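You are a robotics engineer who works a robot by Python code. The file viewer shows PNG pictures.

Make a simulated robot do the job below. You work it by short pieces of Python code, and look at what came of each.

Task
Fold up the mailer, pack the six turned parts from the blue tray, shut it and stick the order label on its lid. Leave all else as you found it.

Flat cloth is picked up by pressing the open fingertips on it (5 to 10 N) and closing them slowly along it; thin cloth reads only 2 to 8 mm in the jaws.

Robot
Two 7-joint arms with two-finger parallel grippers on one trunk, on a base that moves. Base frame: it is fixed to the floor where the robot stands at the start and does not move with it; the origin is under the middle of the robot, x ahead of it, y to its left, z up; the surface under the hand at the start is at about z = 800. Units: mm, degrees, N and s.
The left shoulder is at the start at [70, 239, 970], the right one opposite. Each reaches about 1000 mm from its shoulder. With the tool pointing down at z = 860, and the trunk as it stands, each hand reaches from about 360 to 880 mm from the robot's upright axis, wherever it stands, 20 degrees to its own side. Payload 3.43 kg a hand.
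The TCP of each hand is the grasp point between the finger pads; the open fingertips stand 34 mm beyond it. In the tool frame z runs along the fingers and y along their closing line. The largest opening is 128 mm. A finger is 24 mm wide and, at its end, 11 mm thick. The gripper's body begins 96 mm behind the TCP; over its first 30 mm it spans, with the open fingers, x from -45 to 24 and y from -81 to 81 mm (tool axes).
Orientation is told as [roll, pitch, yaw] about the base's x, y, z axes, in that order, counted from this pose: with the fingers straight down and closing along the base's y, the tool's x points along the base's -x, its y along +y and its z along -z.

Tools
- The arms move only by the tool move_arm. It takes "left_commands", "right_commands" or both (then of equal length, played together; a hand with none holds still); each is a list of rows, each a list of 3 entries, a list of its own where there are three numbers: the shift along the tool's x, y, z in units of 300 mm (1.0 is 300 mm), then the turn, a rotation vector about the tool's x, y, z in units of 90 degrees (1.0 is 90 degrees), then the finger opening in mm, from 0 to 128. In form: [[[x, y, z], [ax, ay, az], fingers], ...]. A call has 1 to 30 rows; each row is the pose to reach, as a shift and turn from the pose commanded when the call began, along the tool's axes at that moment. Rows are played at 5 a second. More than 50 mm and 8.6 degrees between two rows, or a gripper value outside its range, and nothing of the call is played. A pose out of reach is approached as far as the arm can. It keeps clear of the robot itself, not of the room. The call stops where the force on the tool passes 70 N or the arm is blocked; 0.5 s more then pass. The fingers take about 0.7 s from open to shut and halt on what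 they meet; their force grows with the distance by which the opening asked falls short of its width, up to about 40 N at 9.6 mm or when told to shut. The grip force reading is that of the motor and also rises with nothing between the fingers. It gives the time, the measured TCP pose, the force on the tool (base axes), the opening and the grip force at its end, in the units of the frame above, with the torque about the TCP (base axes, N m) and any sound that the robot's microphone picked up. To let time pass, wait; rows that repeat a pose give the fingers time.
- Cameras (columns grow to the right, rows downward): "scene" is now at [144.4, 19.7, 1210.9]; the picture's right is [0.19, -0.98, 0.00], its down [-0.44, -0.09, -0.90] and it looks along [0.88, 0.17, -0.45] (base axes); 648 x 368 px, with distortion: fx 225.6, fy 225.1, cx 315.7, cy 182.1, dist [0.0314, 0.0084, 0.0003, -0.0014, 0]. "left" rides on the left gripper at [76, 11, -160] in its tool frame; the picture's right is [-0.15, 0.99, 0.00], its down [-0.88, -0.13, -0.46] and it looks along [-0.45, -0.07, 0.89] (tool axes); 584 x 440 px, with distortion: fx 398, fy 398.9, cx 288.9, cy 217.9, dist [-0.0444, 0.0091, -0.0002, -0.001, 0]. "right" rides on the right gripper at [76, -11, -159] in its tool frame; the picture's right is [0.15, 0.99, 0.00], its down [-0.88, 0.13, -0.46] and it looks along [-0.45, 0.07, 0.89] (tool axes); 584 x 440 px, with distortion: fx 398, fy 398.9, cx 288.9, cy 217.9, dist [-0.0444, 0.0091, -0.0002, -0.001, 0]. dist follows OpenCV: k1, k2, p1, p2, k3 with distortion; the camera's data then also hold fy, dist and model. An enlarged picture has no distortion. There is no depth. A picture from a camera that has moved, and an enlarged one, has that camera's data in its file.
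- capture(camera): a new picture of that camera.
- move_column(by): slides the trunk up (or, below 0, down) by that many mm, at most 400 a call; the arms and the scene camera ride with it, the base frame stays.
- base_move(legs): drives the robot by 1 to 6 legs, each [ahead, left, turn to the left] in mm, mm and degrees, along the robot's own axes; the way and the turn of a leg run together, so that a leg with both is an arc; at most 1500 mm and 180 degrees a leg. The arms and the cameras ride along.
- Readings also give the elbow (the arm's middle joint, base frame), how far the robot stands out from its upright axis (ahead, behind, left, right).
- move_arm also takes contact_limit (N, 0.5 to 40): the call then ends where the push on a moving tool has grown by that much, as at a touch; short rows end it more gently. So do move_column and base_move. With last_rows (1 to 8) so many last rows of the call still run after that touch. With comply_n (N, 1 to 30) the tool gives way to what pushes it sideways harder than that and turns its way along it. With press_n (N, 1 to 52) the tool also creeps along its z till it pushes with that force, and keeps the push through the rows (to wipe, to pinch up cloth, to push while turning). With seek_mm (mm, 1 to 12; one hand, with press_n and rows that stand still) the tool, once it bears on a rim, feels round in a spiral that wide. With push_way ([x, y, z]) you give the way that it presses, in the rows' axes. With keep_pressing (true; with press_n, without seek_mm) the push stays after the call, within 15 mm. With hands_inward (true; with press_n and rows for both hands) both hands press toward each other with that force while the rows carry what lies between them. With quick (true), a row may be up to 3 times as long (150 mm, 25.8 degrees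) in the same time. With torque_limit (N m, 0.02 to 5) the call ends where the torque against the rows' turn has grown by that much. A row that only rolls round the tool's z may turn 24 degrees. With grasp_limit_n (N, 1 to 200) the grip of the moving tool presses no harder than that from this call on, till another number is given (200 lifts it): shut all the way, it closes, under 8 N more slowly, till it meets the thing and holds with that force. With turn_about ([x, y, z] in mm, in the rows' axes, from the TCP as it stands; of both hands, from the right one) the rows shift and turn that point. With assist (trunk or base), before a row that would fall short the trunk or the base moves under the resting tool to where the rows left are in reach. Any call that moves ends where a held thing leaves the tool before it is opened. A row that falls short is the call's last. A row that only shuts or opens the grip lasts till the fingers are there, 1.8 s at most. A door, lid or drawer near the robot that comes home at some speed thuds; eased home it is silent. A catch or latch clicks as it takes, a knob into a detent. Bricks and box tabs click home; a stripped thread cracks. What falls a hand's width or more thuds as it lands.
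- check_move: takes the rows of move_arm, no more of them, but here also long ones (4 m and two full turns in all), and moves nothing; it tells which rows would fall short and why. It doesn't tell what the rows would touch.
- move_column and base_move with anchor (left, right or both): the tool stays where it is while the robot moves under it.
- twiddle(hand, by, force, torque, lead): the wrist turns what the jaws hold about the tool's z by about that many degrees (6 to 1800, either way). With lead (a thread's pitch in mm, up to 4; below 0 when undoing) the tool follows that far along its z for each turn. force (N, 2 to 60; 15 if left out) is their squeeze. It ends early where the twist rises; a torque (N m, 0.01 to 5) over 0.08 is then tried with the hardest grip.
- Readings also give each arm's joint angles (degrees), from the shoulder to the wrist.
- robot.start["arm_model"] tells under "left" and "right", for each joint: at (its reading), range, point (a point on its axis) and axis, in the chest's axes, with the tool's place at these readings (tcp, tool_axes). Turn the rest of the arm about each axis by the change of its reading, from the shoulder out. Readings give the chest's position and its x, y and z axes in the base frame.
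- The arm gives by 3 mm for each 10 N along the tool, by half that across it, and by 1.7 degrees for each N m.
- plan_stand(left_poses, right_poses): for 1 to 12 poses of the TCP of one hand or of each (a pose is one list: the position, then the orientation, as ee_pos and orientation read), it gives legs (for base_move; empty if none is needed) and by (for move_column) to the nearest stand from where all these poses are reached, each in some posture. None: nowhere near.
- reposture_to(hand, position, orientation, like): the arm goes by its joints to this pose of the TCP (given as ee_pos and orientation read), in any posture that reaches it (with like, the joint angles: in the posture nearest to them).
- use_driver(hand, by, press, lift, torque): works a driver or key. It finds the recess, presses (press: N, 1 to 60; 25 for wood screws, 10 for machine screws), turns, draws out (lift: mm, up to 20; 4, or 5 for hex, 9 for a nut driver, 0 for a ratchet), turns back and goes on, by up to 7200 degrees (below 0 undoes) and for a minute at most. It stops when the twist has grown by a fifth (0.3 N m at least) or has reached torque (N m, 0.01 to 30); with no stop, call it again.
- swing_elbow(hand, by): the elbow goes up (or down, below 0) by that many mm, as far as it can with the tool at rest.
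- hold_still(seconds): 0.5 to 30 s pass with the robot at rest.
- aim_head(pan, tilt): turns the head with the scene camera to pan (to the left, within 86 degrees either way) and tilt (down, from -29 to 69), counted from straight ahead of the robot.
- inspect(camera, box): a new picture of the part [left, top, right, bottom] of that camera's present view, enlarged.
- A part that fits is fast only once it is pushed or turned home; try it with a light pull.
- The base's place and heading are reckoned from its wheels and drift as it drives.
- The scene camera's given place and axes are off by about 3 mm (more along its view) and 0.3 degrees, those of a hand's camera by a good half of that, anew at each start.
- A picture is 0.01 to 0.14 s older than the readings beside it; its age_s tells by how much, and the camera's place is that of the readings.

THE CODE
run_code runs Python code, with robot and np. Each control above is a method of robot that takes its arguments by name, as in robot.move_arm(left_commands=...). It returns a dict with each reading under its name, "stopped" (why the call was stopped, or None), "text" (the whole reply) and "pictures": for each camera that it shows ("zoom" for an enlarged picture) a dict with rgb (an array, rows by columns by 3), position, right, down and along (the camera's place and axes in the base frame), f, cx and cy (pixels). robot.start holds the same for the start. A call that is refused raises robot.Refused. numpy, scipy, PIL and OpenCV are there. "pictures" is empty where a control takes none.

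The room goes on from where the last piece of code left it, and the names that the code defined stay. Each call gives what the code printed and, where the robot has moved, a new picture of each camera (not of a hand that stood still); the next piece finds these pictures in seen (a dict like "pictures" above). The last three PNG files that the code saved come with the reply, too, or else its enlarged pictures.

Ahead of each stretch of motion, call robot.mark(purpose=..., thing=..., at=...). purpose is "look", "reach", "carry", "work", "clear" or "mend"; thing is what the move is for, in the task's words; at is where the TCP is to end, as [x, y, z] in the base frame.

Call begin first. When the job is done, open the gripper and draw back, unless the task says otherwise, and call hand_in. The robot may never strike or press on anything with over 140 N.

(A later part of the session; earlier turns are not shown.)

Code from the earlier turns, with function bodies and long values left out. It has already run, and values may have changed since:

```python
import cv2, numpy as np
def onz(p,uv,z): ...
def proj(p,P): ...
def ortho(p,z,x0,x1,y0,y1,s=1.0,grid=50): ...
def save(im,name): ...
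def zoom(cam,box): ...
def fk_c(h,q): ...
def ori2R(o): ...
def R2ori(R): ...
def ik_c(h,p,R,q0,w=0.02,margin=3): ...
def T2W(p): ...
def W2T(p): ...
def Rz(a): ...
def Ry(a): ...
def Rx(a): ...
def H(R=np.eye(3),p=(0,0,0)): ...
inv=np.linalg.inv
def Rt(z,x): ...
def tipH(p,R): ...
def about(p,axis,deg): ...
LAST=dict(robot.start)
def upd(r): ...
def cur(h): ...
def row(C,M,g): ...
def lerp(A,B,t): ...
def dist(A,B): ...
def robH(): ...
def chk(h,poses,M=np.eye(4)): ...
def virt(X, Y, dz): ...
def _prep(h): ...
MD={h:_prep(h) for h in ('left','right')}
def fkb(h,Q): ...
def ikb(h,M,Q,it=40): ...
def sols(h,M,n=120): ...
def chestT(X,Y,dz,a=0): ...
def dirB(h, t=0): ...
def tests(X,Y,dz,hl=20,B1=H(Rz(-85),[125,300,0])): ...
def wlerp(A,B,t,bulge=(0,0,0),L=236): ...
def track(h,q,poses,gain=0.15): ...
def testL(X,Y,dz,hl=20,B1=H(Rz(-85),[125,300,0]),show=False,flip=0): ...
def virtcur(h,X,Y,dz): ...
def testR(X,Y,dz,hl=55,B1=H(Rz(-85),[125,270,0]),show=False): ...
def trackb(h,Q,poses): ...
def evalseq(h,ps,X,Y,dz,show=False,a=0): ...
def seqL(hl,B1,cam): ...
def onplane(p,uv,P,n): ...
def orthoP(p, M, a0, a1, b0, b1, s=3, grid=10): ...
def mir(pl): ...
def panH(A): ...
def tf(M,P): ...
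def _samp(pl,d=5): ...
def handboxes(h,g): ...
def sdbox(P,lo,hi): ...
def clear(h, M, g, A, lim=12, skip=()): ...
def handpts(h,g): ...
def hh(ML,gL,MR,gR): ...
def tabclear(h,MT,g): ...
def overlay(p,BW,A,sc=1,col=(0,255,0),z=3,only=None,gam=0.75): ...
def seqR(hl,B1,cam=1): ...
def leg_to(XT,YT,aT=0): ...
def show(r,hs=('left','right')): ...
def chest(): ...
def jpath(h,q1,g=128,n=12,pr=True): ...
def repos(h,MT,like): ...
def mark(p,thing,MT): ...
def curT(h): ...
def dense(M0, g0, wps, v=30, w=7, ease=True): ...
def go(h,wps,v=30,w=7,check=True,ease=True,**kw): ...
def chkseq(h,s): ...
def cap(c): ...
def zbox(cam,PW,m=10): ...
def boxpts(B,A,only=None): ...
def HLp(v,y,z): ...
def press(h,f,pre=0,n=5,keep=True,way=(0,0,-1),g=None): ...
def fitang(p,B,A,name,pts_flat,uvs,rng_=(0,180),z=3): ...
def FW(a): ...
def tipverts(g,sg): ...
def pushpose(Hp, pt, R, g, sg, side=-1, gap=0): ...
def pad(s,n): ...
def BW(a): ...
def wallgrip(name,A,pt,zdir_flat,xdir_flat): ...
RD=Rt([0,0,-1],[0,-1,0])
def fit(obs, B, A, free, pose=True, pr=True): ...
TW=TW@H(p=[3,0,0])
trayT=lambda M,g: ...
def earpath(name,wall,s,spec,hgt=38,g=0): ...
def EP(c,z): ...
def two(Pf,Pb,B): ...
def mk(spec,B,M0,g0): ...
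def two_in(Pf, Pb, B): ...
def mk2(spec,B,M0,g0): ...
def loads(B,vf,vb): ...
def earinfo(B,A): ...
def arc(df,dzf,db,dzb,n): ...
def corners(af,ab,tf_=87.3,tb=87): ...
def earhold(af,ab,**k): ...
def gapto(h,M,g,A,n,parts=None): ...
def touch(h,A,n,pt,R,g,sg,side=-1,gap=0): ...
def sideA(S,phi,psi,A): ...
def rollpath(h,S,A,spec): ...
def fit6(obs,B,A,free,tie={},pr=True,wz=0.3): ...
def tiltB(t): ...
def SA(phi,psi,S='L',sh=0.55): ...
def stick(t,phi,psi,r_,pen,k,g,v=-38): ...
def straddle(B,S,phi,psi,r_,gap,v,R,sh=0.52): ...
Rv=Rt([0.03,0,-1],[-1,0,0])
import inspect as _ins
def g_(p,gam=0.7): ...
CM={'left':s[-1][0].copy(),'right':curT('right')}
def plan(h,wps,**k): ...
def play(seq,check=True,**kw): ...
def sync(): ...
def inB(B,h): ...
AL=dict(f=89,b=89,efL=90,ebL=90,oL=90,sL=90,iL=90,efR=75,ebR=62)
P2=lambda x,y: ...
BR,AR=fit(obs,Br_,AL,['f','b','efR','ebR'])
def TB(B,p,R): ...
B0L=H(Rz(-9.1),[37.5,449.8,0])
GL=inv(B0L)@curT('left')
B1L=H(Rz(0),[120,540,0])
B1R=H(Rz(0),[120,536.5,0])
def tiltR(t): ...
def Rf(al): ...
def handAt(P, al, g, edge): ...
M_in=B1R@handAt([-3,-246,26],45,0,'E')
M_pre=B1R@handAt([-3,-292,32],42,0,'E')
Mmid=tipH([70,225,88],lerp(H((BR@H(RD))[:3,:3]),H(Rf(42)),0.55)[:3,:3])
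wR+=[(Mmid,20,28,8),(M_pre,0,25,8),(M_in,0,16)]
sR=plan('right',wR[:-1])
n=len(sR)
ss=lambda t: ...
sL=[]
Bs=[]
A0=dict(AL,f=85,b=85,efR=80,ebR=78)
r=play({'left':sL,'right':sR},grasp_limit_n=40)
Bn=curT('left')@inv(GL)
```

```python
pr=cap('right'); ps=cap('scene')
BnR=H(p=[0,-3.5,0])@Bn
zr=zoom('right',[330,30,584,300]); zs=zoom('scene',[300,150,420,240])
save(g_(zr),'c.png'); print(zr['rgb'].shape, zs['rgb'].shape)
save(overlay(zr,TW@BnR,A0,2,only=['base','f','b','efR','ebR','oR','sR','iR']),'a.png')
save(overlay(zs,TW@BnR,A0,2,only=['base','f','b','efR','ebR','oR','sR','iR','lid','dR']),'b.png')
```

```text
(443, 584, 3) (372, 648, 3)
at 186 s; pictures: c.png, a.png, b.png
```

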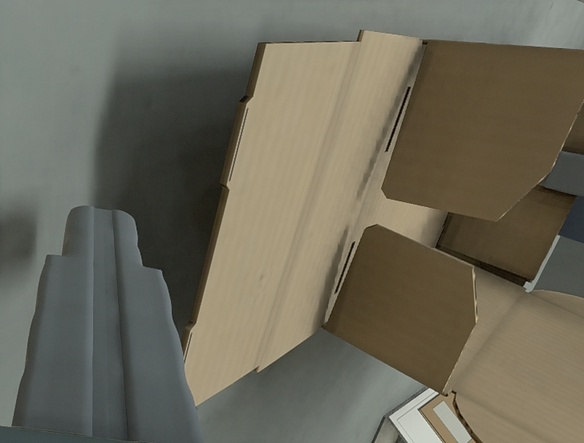

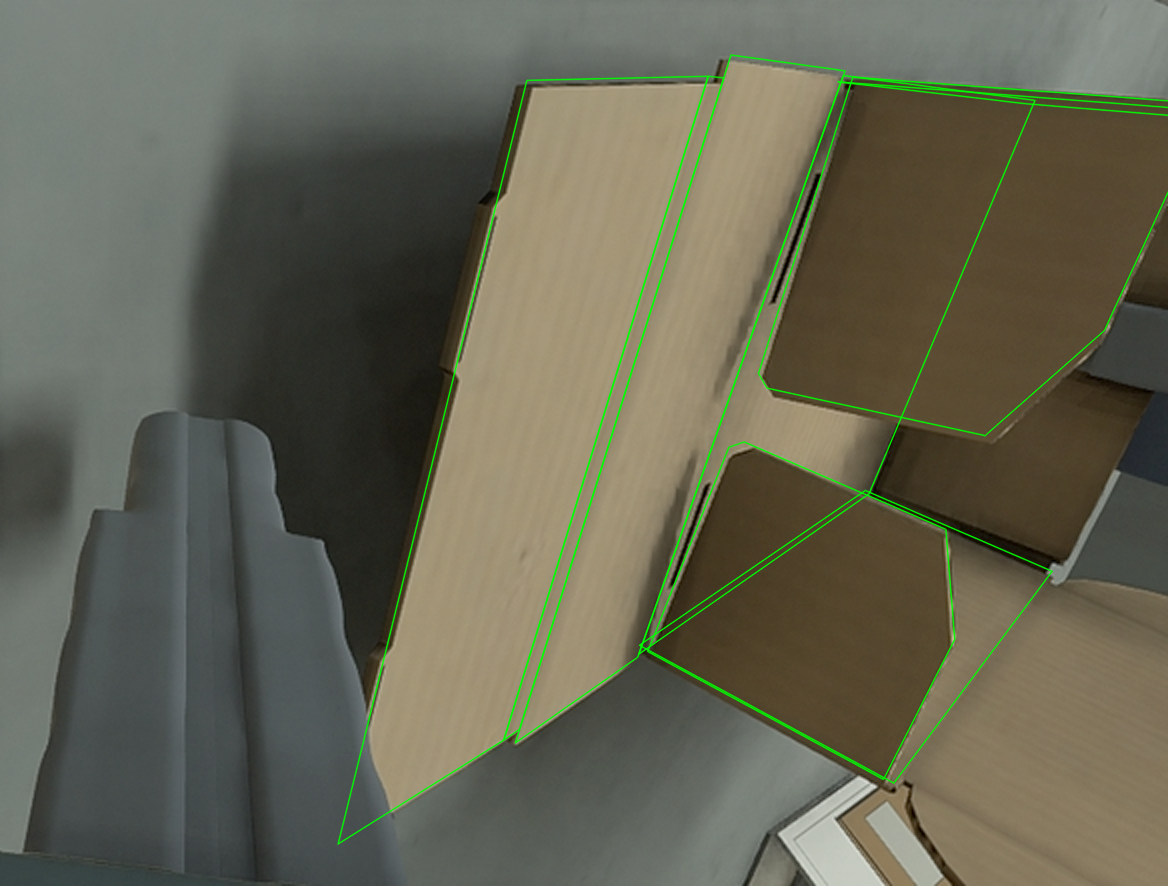

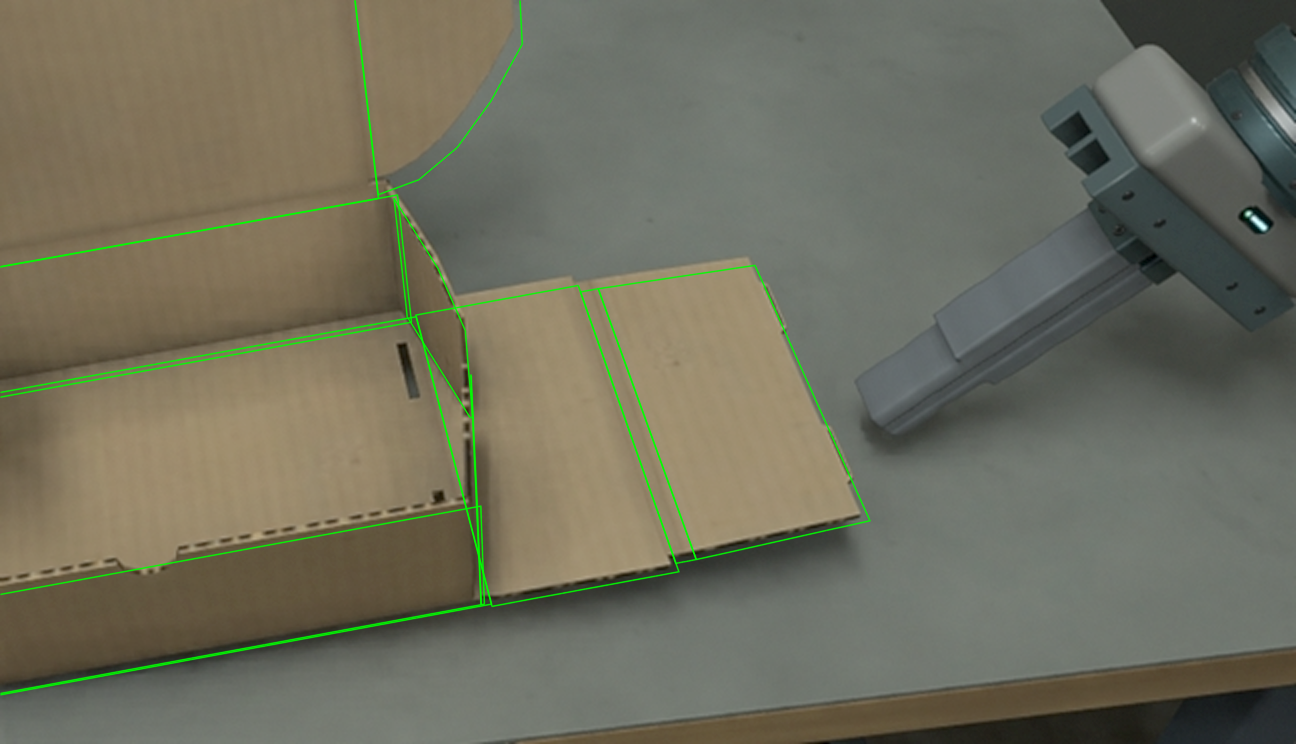

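```python
BR1=H(Rz(0),[119,537,0]); A1=dict(A0,efR=90,ebR=90)
def flapA(phi,psi,sh=0.52):
    h2=min(psi*sh,88); return dict(A1,oR=phi,sR=h2,iR=psi-h2)
def onflap(phi,psi,r_,v=-3): return tf(panH(flapA(phi,psi))['iR'],[v,-(198+r_),0])[0]
def lifted(phi,al,s_,g,t=0):
    C=tf(tiltR(t),onflap(phi,0,69.5))[0]; return BR1@handAt(C+s_*Rf(al)[:,2],al,g,'E'),g
def pushE(phi,psi,r_,al,g): return BR1@handAt(onflap(phi,psi,r_),al,g,'E'),g
def strad(psi,r_,al,gap,v=-3):
    P=onflap(90,psi,r_,v); g=(P[1]+118.5+gap)/np.cos(np.radians(al)); return BR1@handAt(P,al,g,'P'),g
s2=[(BR1@handAt([-3,-280,30],43,0,'E'),0),(BR1@handAt([-3,-262,29],44,0,'E'),0),(BR1@handAt([-3,-250,31],45,0,'E'),0)]
ts=[7,7,7]
for phi,t in [(5,6),(14,4),(24,2),(34,0.5),(44,-0.5)]: s2.append(lifted(phi,45,18,0,max(t,0))); ts.append(t)
for phi,psi,r_,al,g in [(54,0,52,43,5),(64,0,52,40,12),(74,0,52,37,20),(83,2,52,34,28),(90,8,52,32,38),(90,24,52,30,50),(90,40,52,30,60),(90,54,52,30,68)]:
    s2.append(pushE(phi,psi,r_,al,g)); ts.append(-0.7)
s3=[strad(*a) for a in [(66,42,29,10),(78,42,26,7),(90,42,22,4),(103,42,17,2.5),(116,42,12,1.5),(129,43,7,1),(141,46,3,1),(151,52,0,1),(158,60,0,1)]]
for i,(M,g) in enumerate(s2+s3):
    Mb=inv(BR1)@M; print(i,tf(Mb,[0,0,34])[0].round(),'g',round(g),'P',tf(Mb,[0,g/2,34])[0].round(),'Q',tf(Mb,[0,-g/2,34])[0].round(),np.round(dist(M,(s2+s3)[i-1][0] if i else CM['right']),1))
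print(chk('right',[m for m,g in s2+s3],TW))
for (M,g),psi in zip(s3,[66,78,90,103,116,129,141,151,158]): print(psi,clear('right',inv(BR1)@M,g,flapA(90,psi),lim=5))
```

```text
0 [  -3. -288.   22.] g 0 P [  -3. -288.   22.] Q [  -3. -288.   22.] [12.5  1. ]
1 [  -3. -270.   21.] g 0 P [  -3. -270.   21.] Q [  -3. -270.   21.] [17.8  1. ]
2 [  -3. -258.   23.] g 0 P [  -3. -258.   23.] Q [  -3. -258.   23.] [11.8  1. ]
3 [  -3. -259.   33.] g 0 P [  -3. -259.   33.] Q [  -3. -259.   33.] [9.7 0. ]
4 [  -3. -255.   42.] g 0 P [  -3. -255.   42.] Q [  -3. -255.   42.] [10.3  0. ]
5 [  -3. -248.   54.] g 0 P [  -3. -248.   54.] Q [  -3. -248.   54.] [13.4  0. ]
6 [  -3. -237.   67.] g 0 P [  -3. -237.   67.] Q [  -3. -237.   67.] [17.1  0. ]
7 [  -3. -221.   84.] g 0 P [  -3. -221.   84.] Q [  -3. -221.   84.] [23.3  0. ]
8 [  -3. -206.   99.] g 5 P [  -3. -204.  101.] Q [  -3. -208.   97.] [22.1  2. ]
9 [  -3. -190.  109.] g 12 P [  -3. -185.  113.] Q [  -3. -194.  106.] [21.4  3. ]
10 [  -3. -172.  116.] g 20 P [  -3. -164.  122.] Q [  -3. -180.  110.] [20.8  3. ]
11 [  -3. -153.  120.] g 28 P [  -3. -142.  127.] Q [  -3. -165.  112.] [20.3  3. ]
12 [  -3. -136.  118.] g 38 P [  -3. -120.  128.] Q [  -3. -152.  108.] [18.4  2. ]
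13 [  -3. -127.  112.] g 50 P [  -3. -105.  125.] Q [  -3. -148.  100.] [11.7  2. ]
14 [  -3. -117.  102.] g 60 P [ -3. -91. 117.] Q [  -3. -143.   87.] [13.8  0. ]
15 [  -3. -111.   91.] g 68 P [ -3. -82. 108.] Q [  -3. -140.   74.] [13.1  0. ]
16 [  -3. -102.   85.] g 61 P [ -3. -75. 100.] Q [  -3. -129.   70.] [11.5  1. ]
17 [ -3. -98.  77.] g 61 P [ -3. -71.  91.] Q [  -3. -126.   64.] [8. 3.]
18 [ -3. -96.  71.] g 58 P [ -3. -69.  81.] Q [  -3. -123.   60.] [7.4 4. ]
19 [ -3. -95.  63.] g 54 P [ -3. -69.  71.] Q [  -3. -121.   55.] [7.2 5. ]
20 [ -3. -96.  56.] g 49 P [ -3. -72.  61.] Q [  -3. -120.   51.] [6.7 5. ]
21 [ -3. -97.  49.] g 45 P [ -3. -75.  52.] Q [  -3. -119.   46.] [6.9 5. ]
22 [ -3. -99.  41.] g 40 P [ -3. -79.  42.] Q [  -3. -120.   40.] [7.9 4. ]
23 [  -3. -101.   31.] g 37 P [ -3. -83.  31.] Q [  -3. -119.   31.] [9.6 3. ]
24 [  -3. -102.   21.] g 34 P [ -3. -85.  21.] Q [  -3. -120.   21.] [10.9  0. ]
every row is in reach
66 [('iR', 'tip+', 0.2)]
78 [('iR', 'tip+', 0.6)]
90 [('oR', 'tip-', 4.0), ('iR', 'tip+', 0.8)]
103 [('oR', 'tip-', 2.6), ('iR', 'tip+', 1.0)]
116 [('efR', 'tip-', 4.0), ('ebR', 'tip-', 4.0), ('oR', 'tip-', 1.9), ('iR', 'tip+', 1.2)]
129 [('efR', 'tip-', 3.5), ('ebR', 'tip-', 3.5), ('oR', 'tip-', 1.4), ('sR', 'tip-', 4.4), ('iR', 'tip+', 0.6)]
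141 [('efR', 'tip-', 3.5), ('ebR', 'tip-', 3.6), ('oR', 'tip-', 1.0), ('sR', 'tip-', 2.8), ('iR', 'tip+', 0.6)]
151 [('efR', 'tip-', 3.5), ('ebR', 'tip-', 3.5), ('oR', 'fin-', 1.0), ('sR', 'fin-', 1.0), ('iR', 'tip+', 1.0)]
158 [('efR', 'tip-', 3.5), ('ebR', 'tip-', 3.5), ('oR', 'fin-', 1.0), ('sR', 'fin-', 1.0), ('iR', 'tip+', 0.1)]
at 186 s; pictures: scene
```

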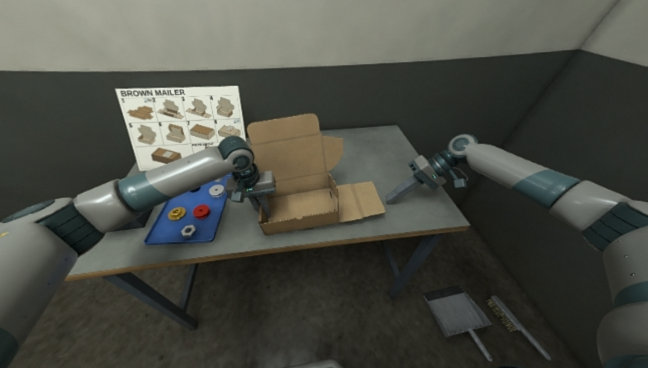

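```python
sL=[(H(p=[0,0,np.interp(i,[0,5,8],[0.5,0.5,-1.5])])@B1L@tiltR(t)@GL,0) for i,t in enumerate(ts)]
mark('work','right side flap of the mailer',s2[-1][0])
r=play({'left':sL,'right':s2}); show(r); inB(BR1,'right')
Bn=curT('left')@inv(GL); print(Bn.round(3))
```

```text
t 190.1 stopped: None
left tipT [113.5 652.1  12.4] z [0.04, 0.01, -1.0] F [-1.1  0.6 -0.3] Tq [-0.16, -0.15, 0.06] open 8.4 grip 40.0 q [68.0, 24.0, -79.0, 97.0, 68.0, -94.0, 69.0]
right tipT [117.4 429.   91.9] z [0.0, 0.5, -0.86] F [ 0.1 -0.5  3.1] Tq [0.16, 0.02, -0.03] open 68.3 grip 1.7 q [66.0, 45.0, -68.0, 101.0, 93.0, -73.0, 51.0]
  > left joints allow a turn about the tool's z of: [240.0, -110.0]
  > right joints allow a turn about the tool's z of: [120.0, -220.0]
right tip in box [  -1.6 -108.    91.9] pads [[-1.5, -78.6, 109.2], [-1.7, -137.5, 74.7]] cmd tip [  -3.  -111.    90.8]
[[  1.   -0.   -0.  118.2]
 [  0.    1.   -0.  539.5]
 [  0.    0.    1.   -2.4]
 [  0.    0.    0.    1. ]]
at 190 s; pictures: scene, right, left
```

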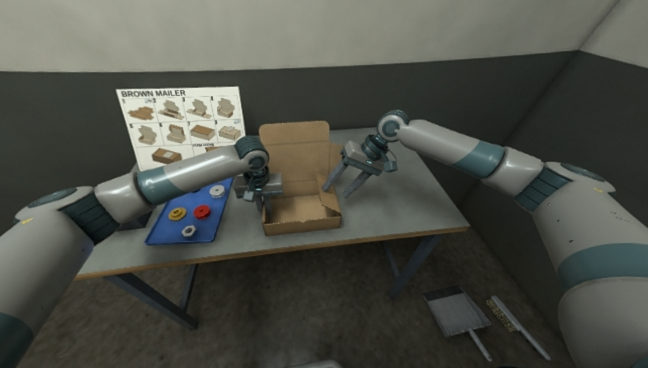

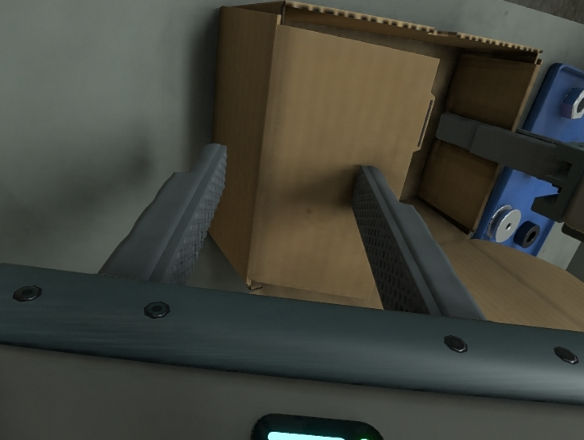

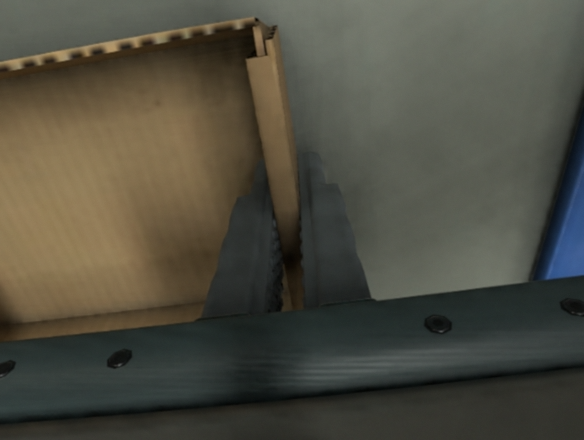

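```python
pr=cap('right'); zs=zoom('scene',[295,165,375,235])
save(overlay(pr,TW@BR1,flapA(90,60),2,z=0,only=['f','b','oR','sR','iR']),'a.png')
save(g_(zs),'b.png'); save(cv2.resize(g_(pr),None,fx=2,fy=2,interpolation=cv2.INTER_CUBIC),'c.png')
```

```text
at 190 s; pictures: a.png, b.png, c.png
```

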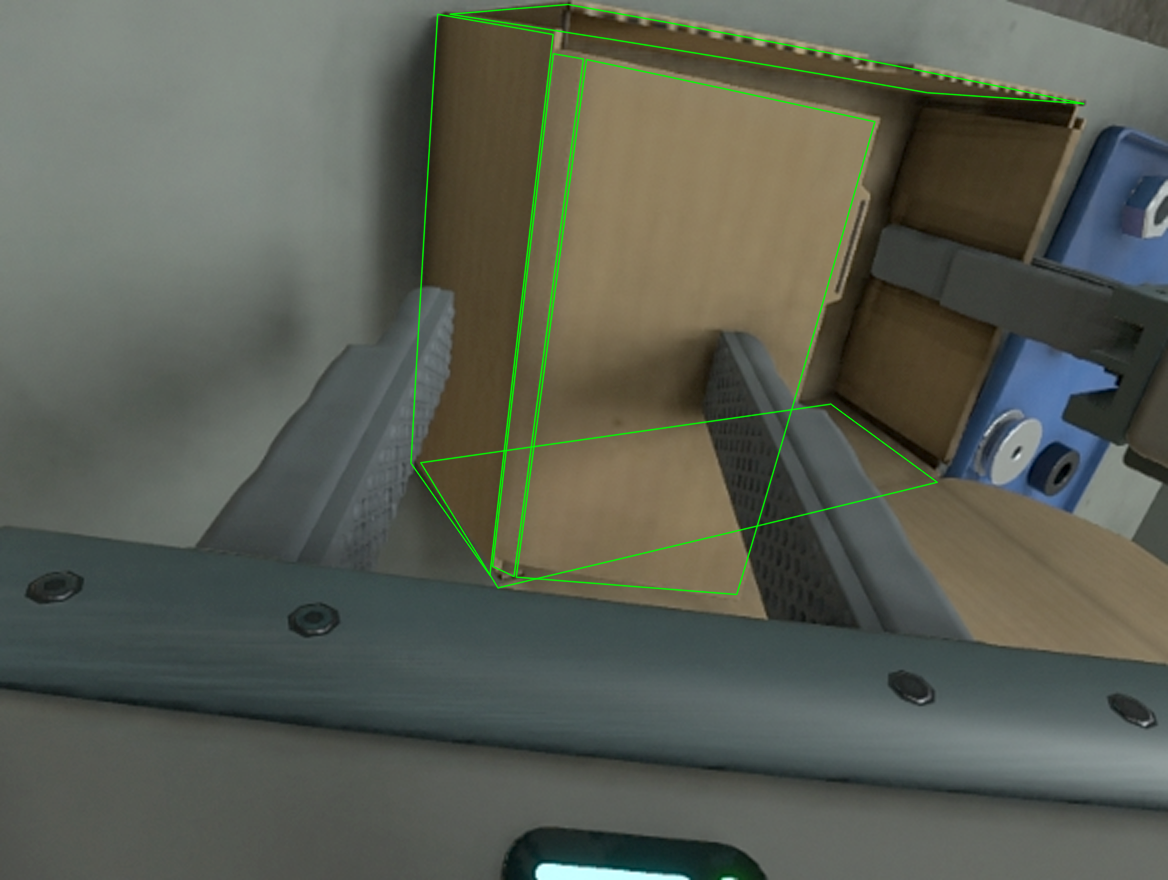

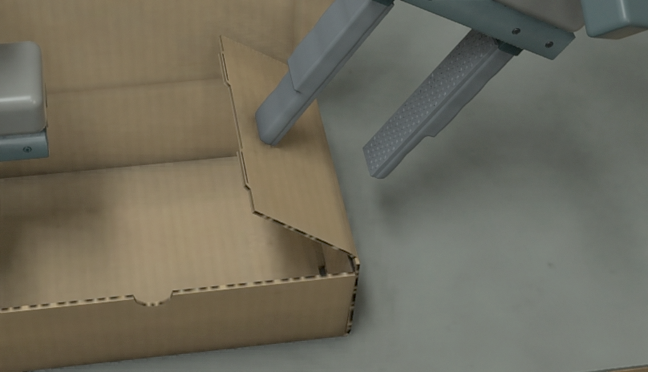

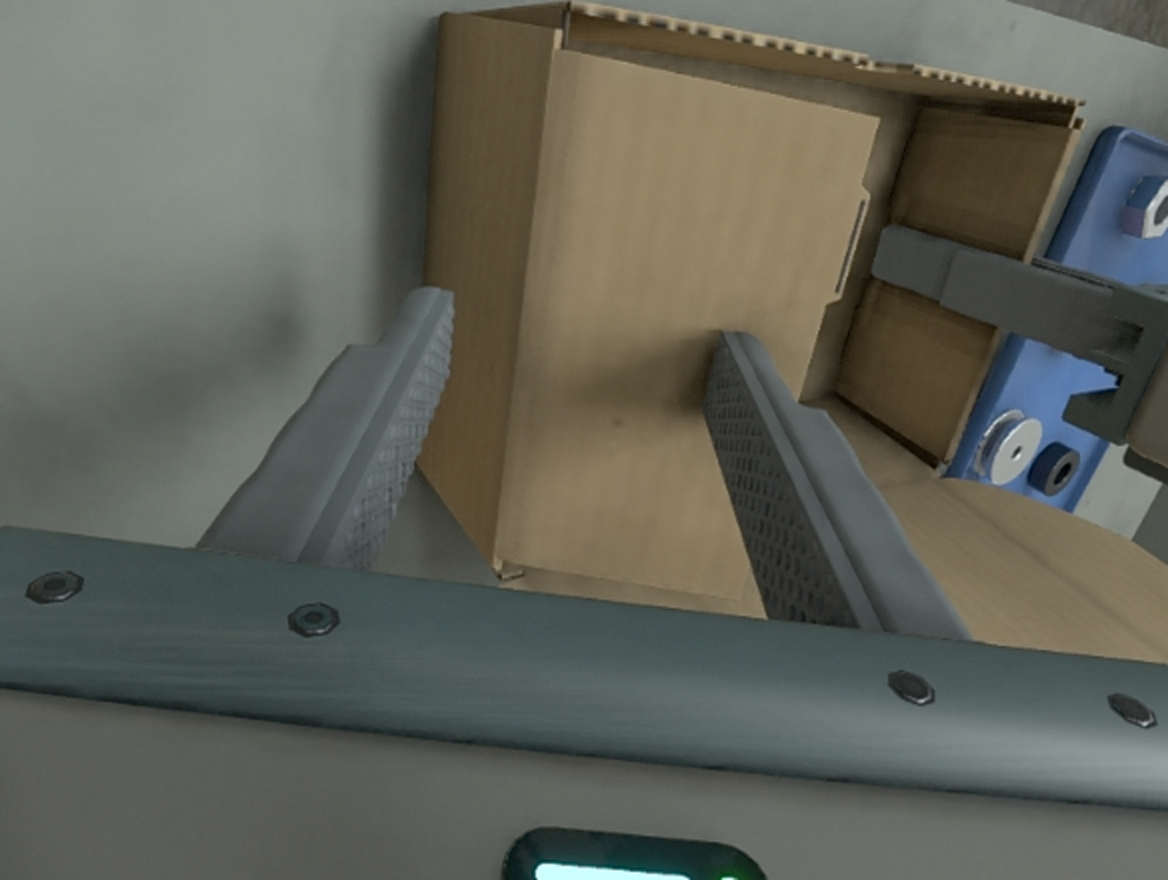

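```python
mark('work','right inner wall of the mailer',s3[-1][0])
r=play({'right':s3}); show(r); inB(BR1,'right')
```

```text
t 193.2 stopped: None
left tipT [113.6 652.6  12.4] z [0.03, 0.01, -1.0] F [0.2 1.2 0.3] Tq [-0.08, 0.02, 0.01] open 8.4 grip 39.5 q [68.0, 24.0, -79.0, 97.0, 68.0, -94.0, 69.0]
right tipT [116.9 435.7  20.9] z [0.0, -0.0, -1.0] F [-0.3 -0.6  1.9] Tq [0.01, -0.05, -0.05] open 35.1 grip 1.6 q [73.0, 30.0, -84.0, 98.0, 75.0, -89.0, 67.0]
  > right joints allow a turn about the tool's z of: [120.0, -240.0]
right tip in box [  -2.1 -101.3   20.9] pads [[-2.0, -83.7, 20.8], [-2.2, -118.8, 21.0]] cmd tip [  -3.  -102.4   20.5]
at 193 s; pictures: scene, right
```

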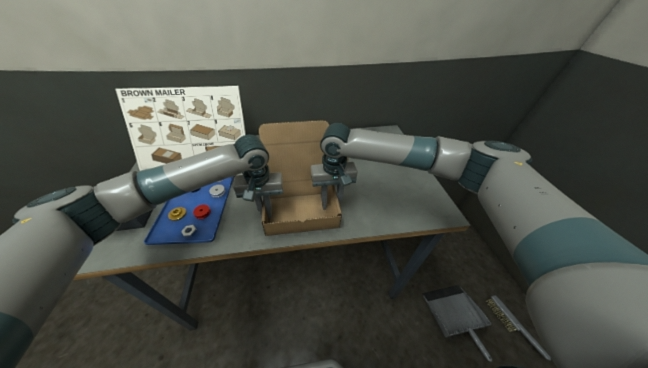

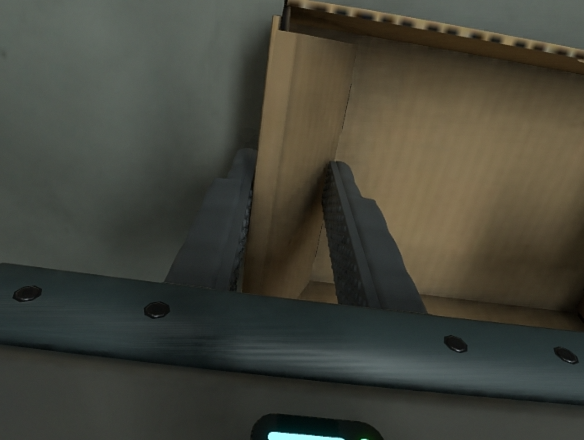

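```python
sR=[(TB(BR1,[-3,-119.3+max(g,10)/2,z],Rv),g) for g,z in [(28,19.5),(22,19),(16,19.5),(9,20.5),(0,21),(0,21),(0,21)]]
sL=[(CM['left'],g) for g in (0,0,20,30,30,30,30)]
r=play({'right':sR,'left':sL}); show(r); inB(BR1,'right')
```

```text
t 195.2 stopped: None
left tipT [113.6 652.5  12.6] z [0.03, 0.01, -1.0] F [0.4 0.3 1.3] Tq [-0.01, -0.0, -0.02] open 29.4 grip 0.0 q [68.0, 24.0, -79.0, 97.0, 68.0, -94.0, 69.0]
right tipT [116.9 423.1  23. ] z [0.03, -0.0, -1.0] F [-0.6  1.3  2.1] Tq [0.11, -0.23, -0.03] open 8.4 grip 40.4 q [73.0, 32.0, -84.0, 100.0, 73.0, -88.0, 67.0]
  > left joints allow a turn about the tool's z of: [240.0, -110.0]
  > right joints allow a turn about the tool's z of: [110.0, -240.0]
right tip in box [  -2.1 -113.9   23. ] pads [[-2.1, -109.7, 23.0], [-2.1, -118.1, 23.0]] cmd tip [  -3.  -114.3   21. ]
at 195 s; pictures: scene, right, left
```

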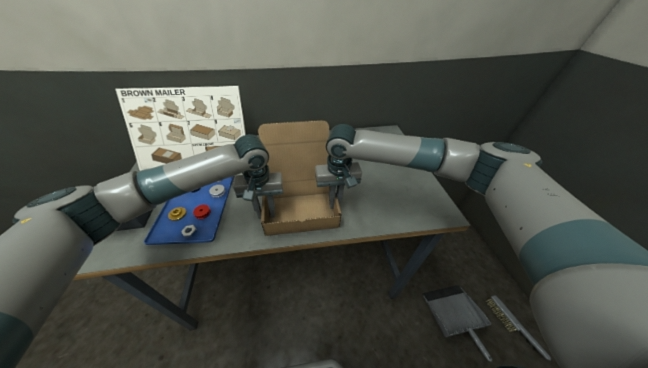

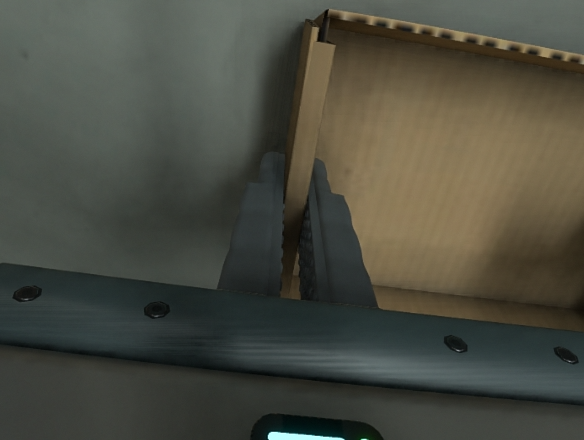

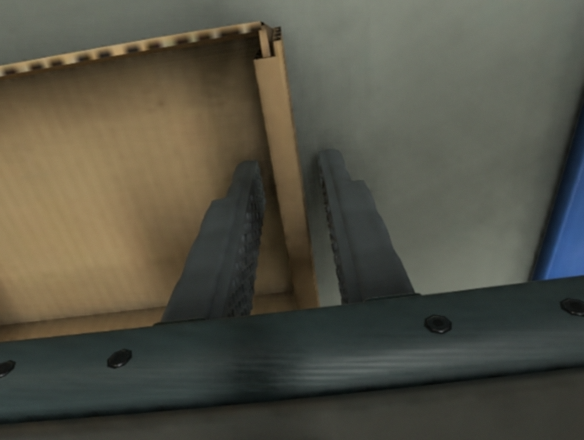

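```python
sR=[(TB(BR1,[-3,-114.3,z],Rv),g) for g,z in [(0,17),(0,13),(6,10),(6,8.5),(6,8.5)]]
mark('work','tabs of the right inner wall',sR[-1][0])
r=play({'right':sR}); show(r); inB(BR1,'right')
```

```text
t 196.4 stopped: None
left tipT [112.8 652.9  13.5] z [0.03, 0.01, -1.0] F [-0.3  0.2 -0.3] Tq [-0.02, -0.02, 0.02] open 29.4 grip 0.1 q [68.0, 24.0, -79.0, 96.0, 68.0, -94.0, 69.0]
right tipT [117.1 424.7  17.2] z [0.03, 0.0, -1.0] F [-3.2 -0.7 18.9] Tq [-0.04, -0.06, -0.02] open 9.4 grip 15.7 q [72.0, 32.0, -84.0, 99.0, 73.0, -88.0, 67.0]
  > right joints allow a turn about the tool's z of: [110.0, -240.0]
  > heard: click, click
right tip in box [  -1.9 -112.3   17.2] pads [[-1.9, -107.6, 17.2], [-1.9, -117.0, 17.2]] cmd tip [  -3.  -114.3    8.5]
at 196 s; pictures: scene, right
```

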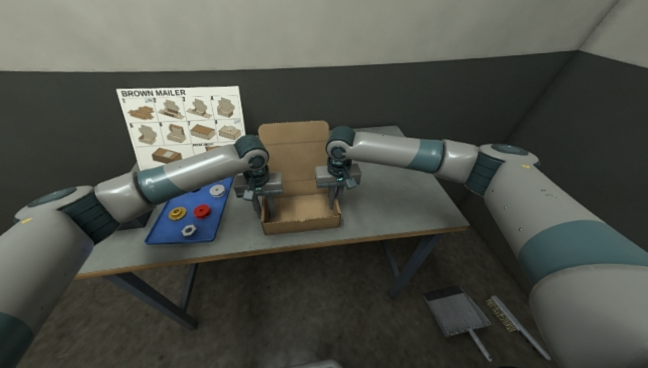

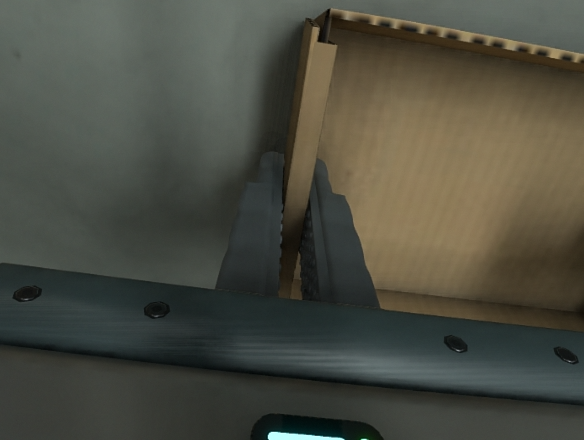

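```python
zt=zoom('scene',[140,165,245,250]); zd=zoom('scene',[80,180,170,240])
save(cv2.resize(g_(zt,0.8),None,fx=2,fy=2,interpolation=cv2.INTER_CUBIC),'a.png'); save(g_(zd),'b.png')
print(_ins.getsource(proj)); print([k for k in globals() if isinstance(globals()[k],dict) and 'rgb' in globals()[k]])
```

```text
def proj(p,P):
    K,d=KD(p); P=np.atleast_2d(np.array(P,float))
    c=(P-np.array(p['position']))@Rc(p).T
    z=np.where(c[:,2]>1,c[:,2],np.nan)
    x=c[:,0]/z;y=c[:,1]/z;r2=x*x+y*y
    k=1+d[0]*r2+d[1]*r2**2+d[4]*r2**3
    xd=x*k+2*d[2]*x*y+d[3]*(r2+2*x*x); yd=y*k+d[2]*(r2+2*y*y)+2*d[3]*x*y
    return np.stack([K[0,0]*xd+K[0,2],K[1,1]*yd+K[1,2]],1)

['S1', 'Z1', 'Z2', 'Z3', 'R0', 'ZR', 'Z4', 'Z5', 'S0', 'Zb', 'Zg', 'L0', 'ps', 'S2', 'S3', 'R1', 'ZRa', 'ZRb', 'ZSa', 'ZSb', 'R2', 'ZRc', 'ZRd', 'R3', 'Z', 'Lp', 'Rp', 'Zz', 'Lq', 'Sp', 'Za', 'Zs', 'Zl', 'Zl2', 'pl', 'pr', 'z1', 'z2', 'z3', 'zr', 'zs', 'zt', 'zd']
at 196 s; pictures: a.png, b.png
```

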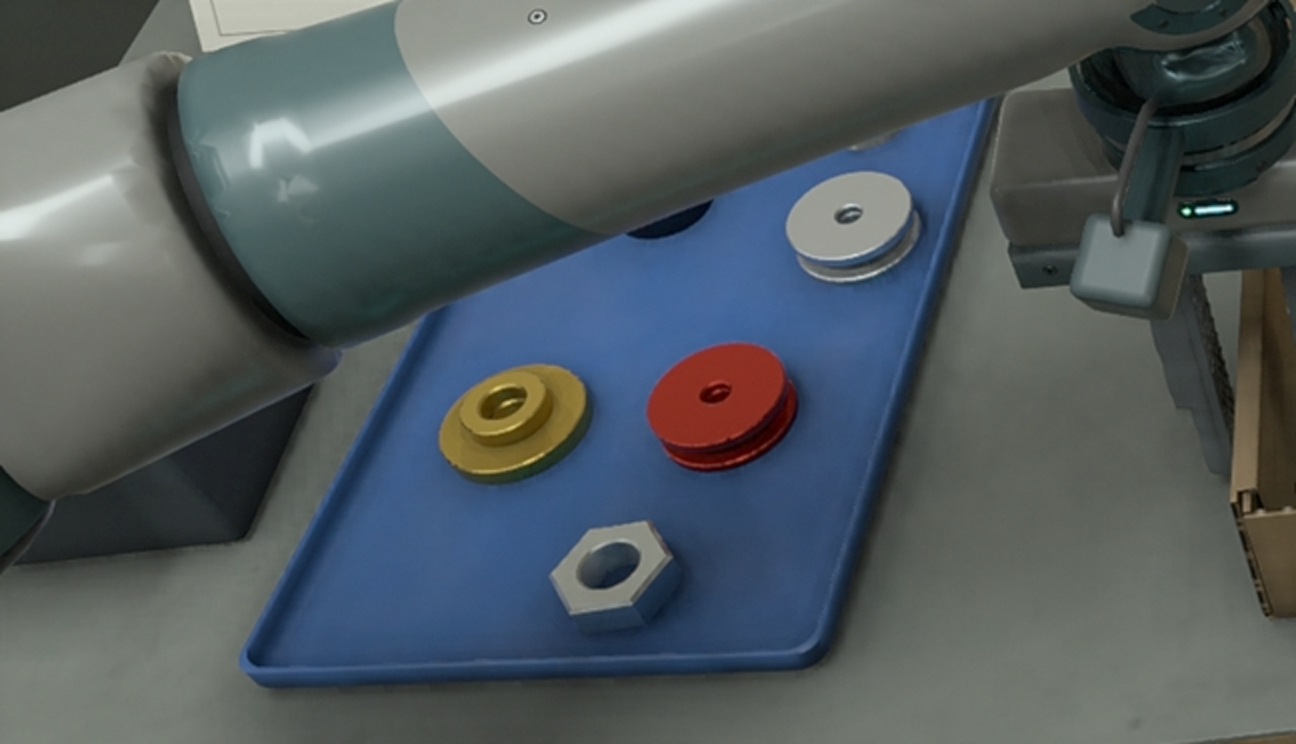

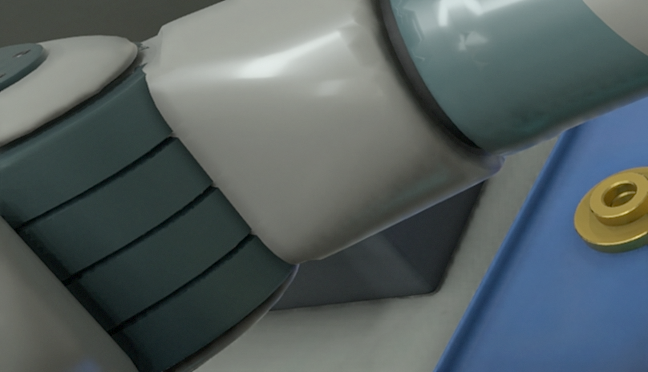

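```python
iT=inv(TW)
def Tz(p,uv,z): return tf(iT,onz(p,uv,800+z))[0]
for nm,c,a,b,h in [('red',(716,394),(648,410),(786,378),19),('alu',(848,214),(787,228),(911,202),19),('brass fl',(514,420),(440,438),(587,402),9),('brass top',(503,402),(461,412),(546,392),18),('nut',(609,567),(552,576),(674,560),19)]:
    C=Tz(zt,P2(*c),h); print(nm,C.round(1),'dia',np.linalg.norm(Tz(zt,P2(*a),h)-Tz(zt,P2(*b),h)).round(1))
print('nut corners',[Tz(zt,P2(*c),19).round(1).tolist() for c in [(552,576),(588,529),(648,521),(674,560),(633,606),(571,614)]], 'bottom',[Tz(zt,P2(*c),3).round(1).tolist() for c in [(585,634),(644,626),(683,581)]])
print('tray',[Tz(zt,P2(*c),10).round(1).tolist() for c in [(238,670),(826,655)]])
ims=[]
for k in ['Z1','Z2','Z3','Z4','Z5','Zb','Zg','Z','Zz']:
    p=globals()[k]; im=cv2.resize(g_(p),(432,248)); cv2.putText(im,k,(5,20),0,0.7,(255,255,0),2); ims.append(im)
save(np.vstack([np.hstack(ims[i:i+3]) for i in (0,3,6)]),'a.png')
```

```text
red [164.5 872.9  19. ] dia 50.4
alu [256.1 838.5  19. ] dia 49.9
brass fl [170.4 953.2   9. ] dia 52.7
brass top [172.4 954.2  18. ] dia 30.3
nut [ 88.5 894.1  19. ] dia 41.7
nut corners [[87.3, 913.4, 19.0], [106.4, 905.8, 19.0], [107.1, 885.0, 19.0], [88.4, 871.6, 19.0], [70.6, 881.6, 19.0], [70.1, 902.5, 19.0]] bottom [[72.1, 904.4, 3.0], [72.6, 884.2, 3.0], [90.3, 874.6, 3.0]]
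tray [[68.6, 1016.9, 10.0], [47.1, 814.3, 10.0]]
at 196 s; pictures: a.png
```

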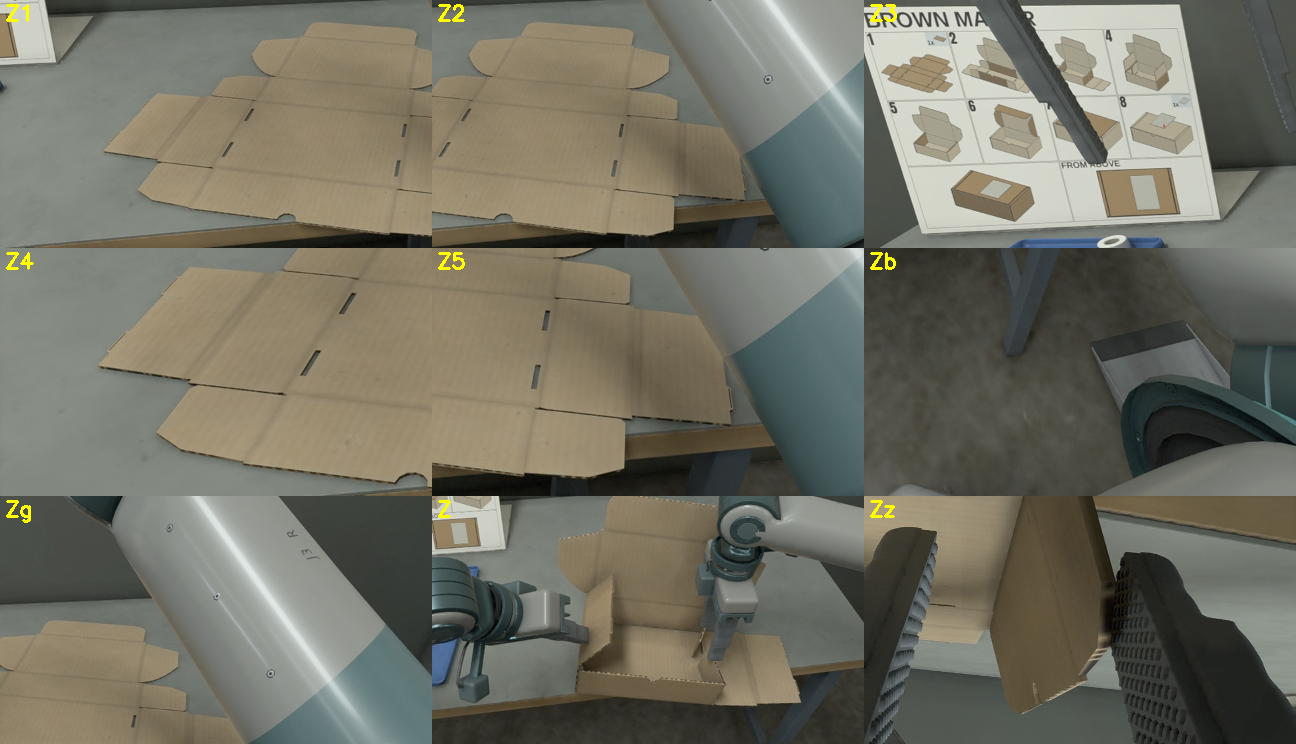

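```python
AF=dict(f=85,b=85,efL=90,ebL=90,efR=90,ebR=90,oL=90,sL=90,iL=90,oR=90,sR=90,iR=90)
def lidA(lam,fl,tk=0,b=85): return dict(AF,b=b,lid=lam+90-b,dL=fl,dR=fl,tuck=tk)   # lam: lid's lean from upright toward the robot
def fork(S,A,d=100,r_=42,be=25,lead=0,back=0,cam=1):
    sg=1 if S=='L' else -1; Hp=panH(A)['d'+S]; b=np.radians(be)
    R=Rt([-np.cos(b),-sg*np.sin(b),0],[-cam*np.sin(b),cam*sg*np.cos(b),0]); P=np.array([149+d,sg*(106.5+r_),1.5])
    return Hp@about(P+[0,sg*6,0],[sg,0,0],lead)@tipH(P-back*R[:,2],R)
BLf=H(Rz(0),[118.2,539.5,0]); BRf=H(Rz(0),[119,537.5,0])
def s1poses(S,B,be,cam=1):
    return [B@fork(S,lidA(-5,0),be=be,back=60,cam=cam)]+[B@fork(S,lidA(-5,f),be=be,lead=7*(f>0),cam=cam) for f in (0,25,50,75,97)]+[B@fork(S,lidA(l,97,b=88),be=be,lead=7,cam=cam) for l in (10,25,40,50)]
for be in (25,):
  for h,S,B in (('left','L',BLf),('right','R',BRf)):
    ps_=s1poses(S,B,be); C=inv(chest())@TW; q=np.array([LAST[h+'_joint angles']],float); M=curT(h)
    for P in ps_:
        for t in np.linspace(0,1,7)[1:]: q,e,pts=ikb(h,C@lerp(M,P,t),q,20)
        M=P; print(h,tf(P,[0,0,34])[0].round(),P[:3,2].round(2),q[0].round(),e.round(1),'el',tf(inv(C),pts[0,3])[0].round())
print(MD['left']['lo'],MD['left']['hi'],MD['right']['lo'],MD['right']['hi'])
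rowsL=[row(CM['left'],P,8) for P in s1poses('L',BLf,25)]; rowsR=[row(CM['right'],P,8) for P in s1poses('R',BRf,25)]
print(robot.check_move(left_commands=rowsL,right_commands=rowsR)['text'])
```

```text
left [214. 713. 228.] [-0.1 -0.4 -0.9] [ 83.  31. -66.  71. 100. -94. -47.] [0.] el [-42. 998. 381.]
left [210. 688. 173.] [-0.1 -0.4 -0.9] [ 78.  29. -67.  73.  97. -90. -46.] [0.] el [-42. 990. 351.]
left [193. 684. 175.] [ 0.1 -0.4 -0.9] [ 78.  35. -69.  93.  86. -81.  -2.] [0.] el [ -64. 1029.  350.]
left [178. 674. 176.] [ 0.3 -0.2 -0.9] [ 79.  35. -72. 103.  74. -84.  33.] [0.] el [ -59. 1023.  356.]
left [169. 658. 177.] [ 0.3 -0.1 -0.9] [ 80.  29. -74. 106.  66. -94.  65.] [0.] el [-37. 983. 360.]
left [168. 642. 177.] [ 0.3  0.1 -0.9] [  81.   21.  -76.  102.   63. -104.   88.] [0.] el [-17. 931. 362.]
left [139. 642. 165.] [ 0.6  0.1 -0.8] [  78.   24.  -81.  119.   48. -105.  100.] [0.] el [-26. 949. 341.]
left [117. 642. 147.] [ 0.8  0.1 -0.7] [  75.   24.  -91.  129.   27. -109.  110.] [0.] el [-33. 948. 310.]
left [101. 642. 124.] [ 0.9  0.1 -0.4] [  70.   22. -104.  131.    2. -114.  116.] [0.] el [-41. 935. 273.]
left [ 94. 642. 106.] [ 1.   0.1 -0.3] [  63.   21. -108.  129.  -17. -115.  114.] [5.7] el [-62. 933. 225.]
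right [215. 364. 228.] [-0.1  0.4 -0.9] [ 85.  36. -71.  71. 104. -93. -52.] [0.] el [-56.  99. 395.]
right [211. 389. 173.] [-0.1  0.4 -0.9] [ 81.  35. -72.  73. 102. -88. -51.] [0.] el [-56. 104. 366.]
right [193. 393. 175.] [ 0.1  0.4 -0.9] [ 81.  42. -75.  93.  91. -78.  -7.] [0.] el [-84.  62. 371.]
right [179. 403. 176.] [ 0.3  0.2 -0.9] [ 82.  42. -77. 104.  79. -79.  29.] [0.] el [-82.  64. 379.]
right [170. 419. 177.] [ 0.3  0.1 -0.9] [ 84.  37. -80. 108.  70. -88.  63.] [0.] el [-58.  98. 385.]
right [169. 435. 177.] [ 0.3 -0.1 -0.9] [ 85.  29. -81. 106.  67. -98.  87.] [0.] el [-31. 146. 388.]
right [139. 435. 165.] [ 0.6 -0.1 -0.8] [ 82.  32. -86. 123.  50. -99. 101.] [0.] el [-43. 127. 367.]
right [118. 435. 147.] [ 0.8 -0.1 -0.7] [  77.   32.  -94.  133.   27. -104.  111.] [0.] el [-49. 127. 332.]
right [102. 435. 124.] [ 0.9 -0.1 -0.4] [  72.   30. -106.  136.    1. -111.  117.] [0.] el [-56. 139. 286.]
right [ 95. 435. 106.] [ 1.  -0.1 -0.3] [  68.   28. -114.  133.  -16. -114.  120.] [0.] el [-62. 150. 257.]
[ -66.  -23. -147.    2. -164. -115. -172.] [170. 147. 147. 144. 164. 115. 172.] [ -66.  -23. -147.    2. -164. -115. -172.] [170. 147. 147. 144. 164. 115. 172.]
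every row is in reach
at 196 s; pictures: scene
```

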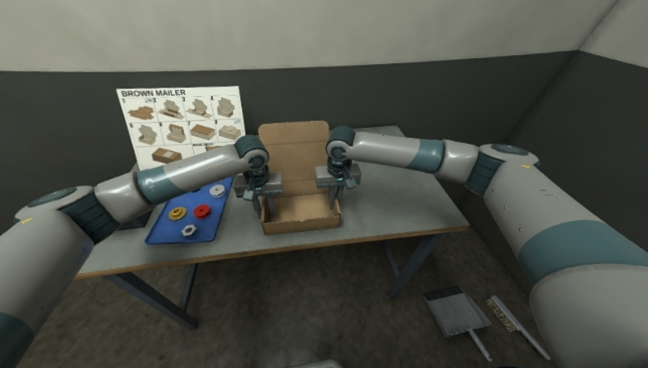

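```python
for dX in (60,100):
  for h,S,B in (('left','L',BLf),('right','R',BRf)):
    ps_=s1poses(S,H(p=[dX,0,0])@B,25); C=inv(chest())@TW; q=np.array([LAST[h+'_joint angles']],float); M=curT(h)
    for i,P in enumerate(ps_):
        for t in np.linspace(0,1,7)[1:]: q,e,pts=ikb(h,C@lerp(M,P,t),q,20)
        M=P
        if i in (0,1,5,8,9): print(dX,h,tf(P,[0,0,34])[0].round(),q[0].round(),e.round(1),'el',tf(inv(C),pts[0,3])[0].round())
Q,mar,pts=sols('left',inv(chest())@TW@s1poses('L',BLf,25)[-1]); print(Q[:8].round(),mar[:8].round())
```

```text
60 left [274. 713. 228.] [ 86.  22. -67.  50.  98. -96. -60.] [0.] el [-16. 938. 401.]
60 left [270. 688. 173.] [ 81.  21. -68.  53.  96. -92. -58.] [0.] el [-17. 933. 368.]
60 left [228. 642. 177.] [ 83.  19. -77.  89.  63. -99.  79.] [0.] el [-10. 912. 373.]
60 left [161. 642. 124.] [  71.   24.  -99.  123.    3. -104.  112.] [0.] el [-43. 948. 278.]
60 left [154. 642. 106.] [  67.   22. -107.  121.  -12. -107.  116.] [0.] el [-52. 940. 251.]
60 right [275. 364. 228.] [ 88.  27. -72.  49. 102. -96. -64.] [0.] el [-24. 161. 410.]
60 right [271. 389. 173.] [ 83.  27. -72.  53. 101. -91. -62.] [0.] el [-25. 163. 379.]
60 right [229. 435. 177.] [ 86.  26. -82.  93.  67. -94.  79.] [0.] el [-22. 168. 396.]
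60 right [162. 435. 124.] [  72.   32. -102.  127.    3. -101.  113.] [0.] el [-58. 130. 294.]
60 right [155. 435. 106.] [  68.   30. -108.  125.  -14. -103.  117.] [0.] el [-66. 137. 263.]
100 left [314. 713. 228.] [ 90.  12. -68.  25.  96. -98. -74.] [0.] el [  2. 862. 430.]
100 left [310. 688. 173.] [ 85.  12. -68.  31.  95. -93. -70.] [0.] el [  0. 869. 392.]
100 left [268. 642. 177.] [ 84.  16. -78.  80.  63. -95.  74.] [0.] el [ -5. 894. 382.]
100 left [201. 642. 124.] [ 71.  24. -98. 117.   5. -98. 110.] [0.] el [-42. 949. 284.]
100 left [194. 642. 106.] [  67.   23. -104.  115.  -11. -100.  115.] [0.] el [-51. 943. 255.]
100 right [315. 364. 228.] [ 91.  15. -73.  22. 100. -99. -79.] [0.] el [  0. 243. 435.]
100 right [311. 389. 173.] [ 86.  17. -73.  31. 100. -93. -74.] [0.] el [ -3. 229. 397.]
100 right [269. 435. 177.] [ 87.  23. -84.  84.  67. -91.  73.] [0.] el [-14. 187. 402.]
100 right [202. 435. 124.] [  73.   32. -100.  121.    5.  -95.  111.] [0.] el [-56. 131. 301.]
100 right [195. 435. 106.] [  69.   30. -106.  119.  -12.  -97.  116.] [0.] el [-64. 137. 268.]
[[  27.   20.  -67.  129.  141.   96. -104.]
 [  21.   17.  -61.  129.  -41.  -91.   70.]
 [  14.   13.  -52.  129.  -43.  -84.   62.]
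 [  14.   12.  -52.  129.  -43.  -83.   62.]
 [  14.   12.  -52.  129.  -43.  -83.   62.]
 [  10.    9.  -48.  129.  136.   80. -122.]
 [   1.   -0.  -37.  129.  -45.  -68.   46.]
 [   1.   -1.  -36.  129.  -45.  -68.   45.]] [15. 15. 15. 15. 15. 15. 15. 15.]
at 196 s; pictures: none, as the robot has not moved
```

```python
CM['left']=curT('left'); CM['right']=H(p=[0,0,-8.5])@curT('right')
Apk=lidA(-5,0)
Rpark=BRf@fork('R',Apk,back=75)
Rmid=lerp(H(Rv),H(Rpark[:3,:3]),0.5)[:3,:3]
wR=[(tipH([117,424.7,19],Rv),30,12),(tipH([117,424,88],Rv),30,30),(tipH([135,365,150],Rmid),30,35,8),(tipH([185,335,220],lerp(H(Rv),H(Rpark[:3,:3]),0.85)[:3,:3]),30,35,8),(Rpark,30,30,8)]
wL=[(tipH([113,652.9,88],Rv),32,30),(tipH([118,690,108],Rv),45,35),(tipH([135,790,108],Rv),66,40),(tipH([160,868,80],Rv),66,35)]
sR=plan('right',wR); sL=plan('left',wL); print(len(sR),len(sL))
for h,s,B in (('right',sR,BRf),('left',sL,BLf)):
    for i,(M,g) in enumerate(s):
        c=clear(h,inv(B)@M,g,Apk,lim=9)
        if c: print(h,i,round(g),c)
```

```text
16 10
right 0 20 [('efR', 'tip-', 6.6), ('ebR', 'tip-', 6.6), ('oR', 'tip-', 4.1), ('sR', 'fin-', 4.2), ('iR', 'fin+', 4.4)]
at 196 s; pictures: none, as the robot has not moved
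```

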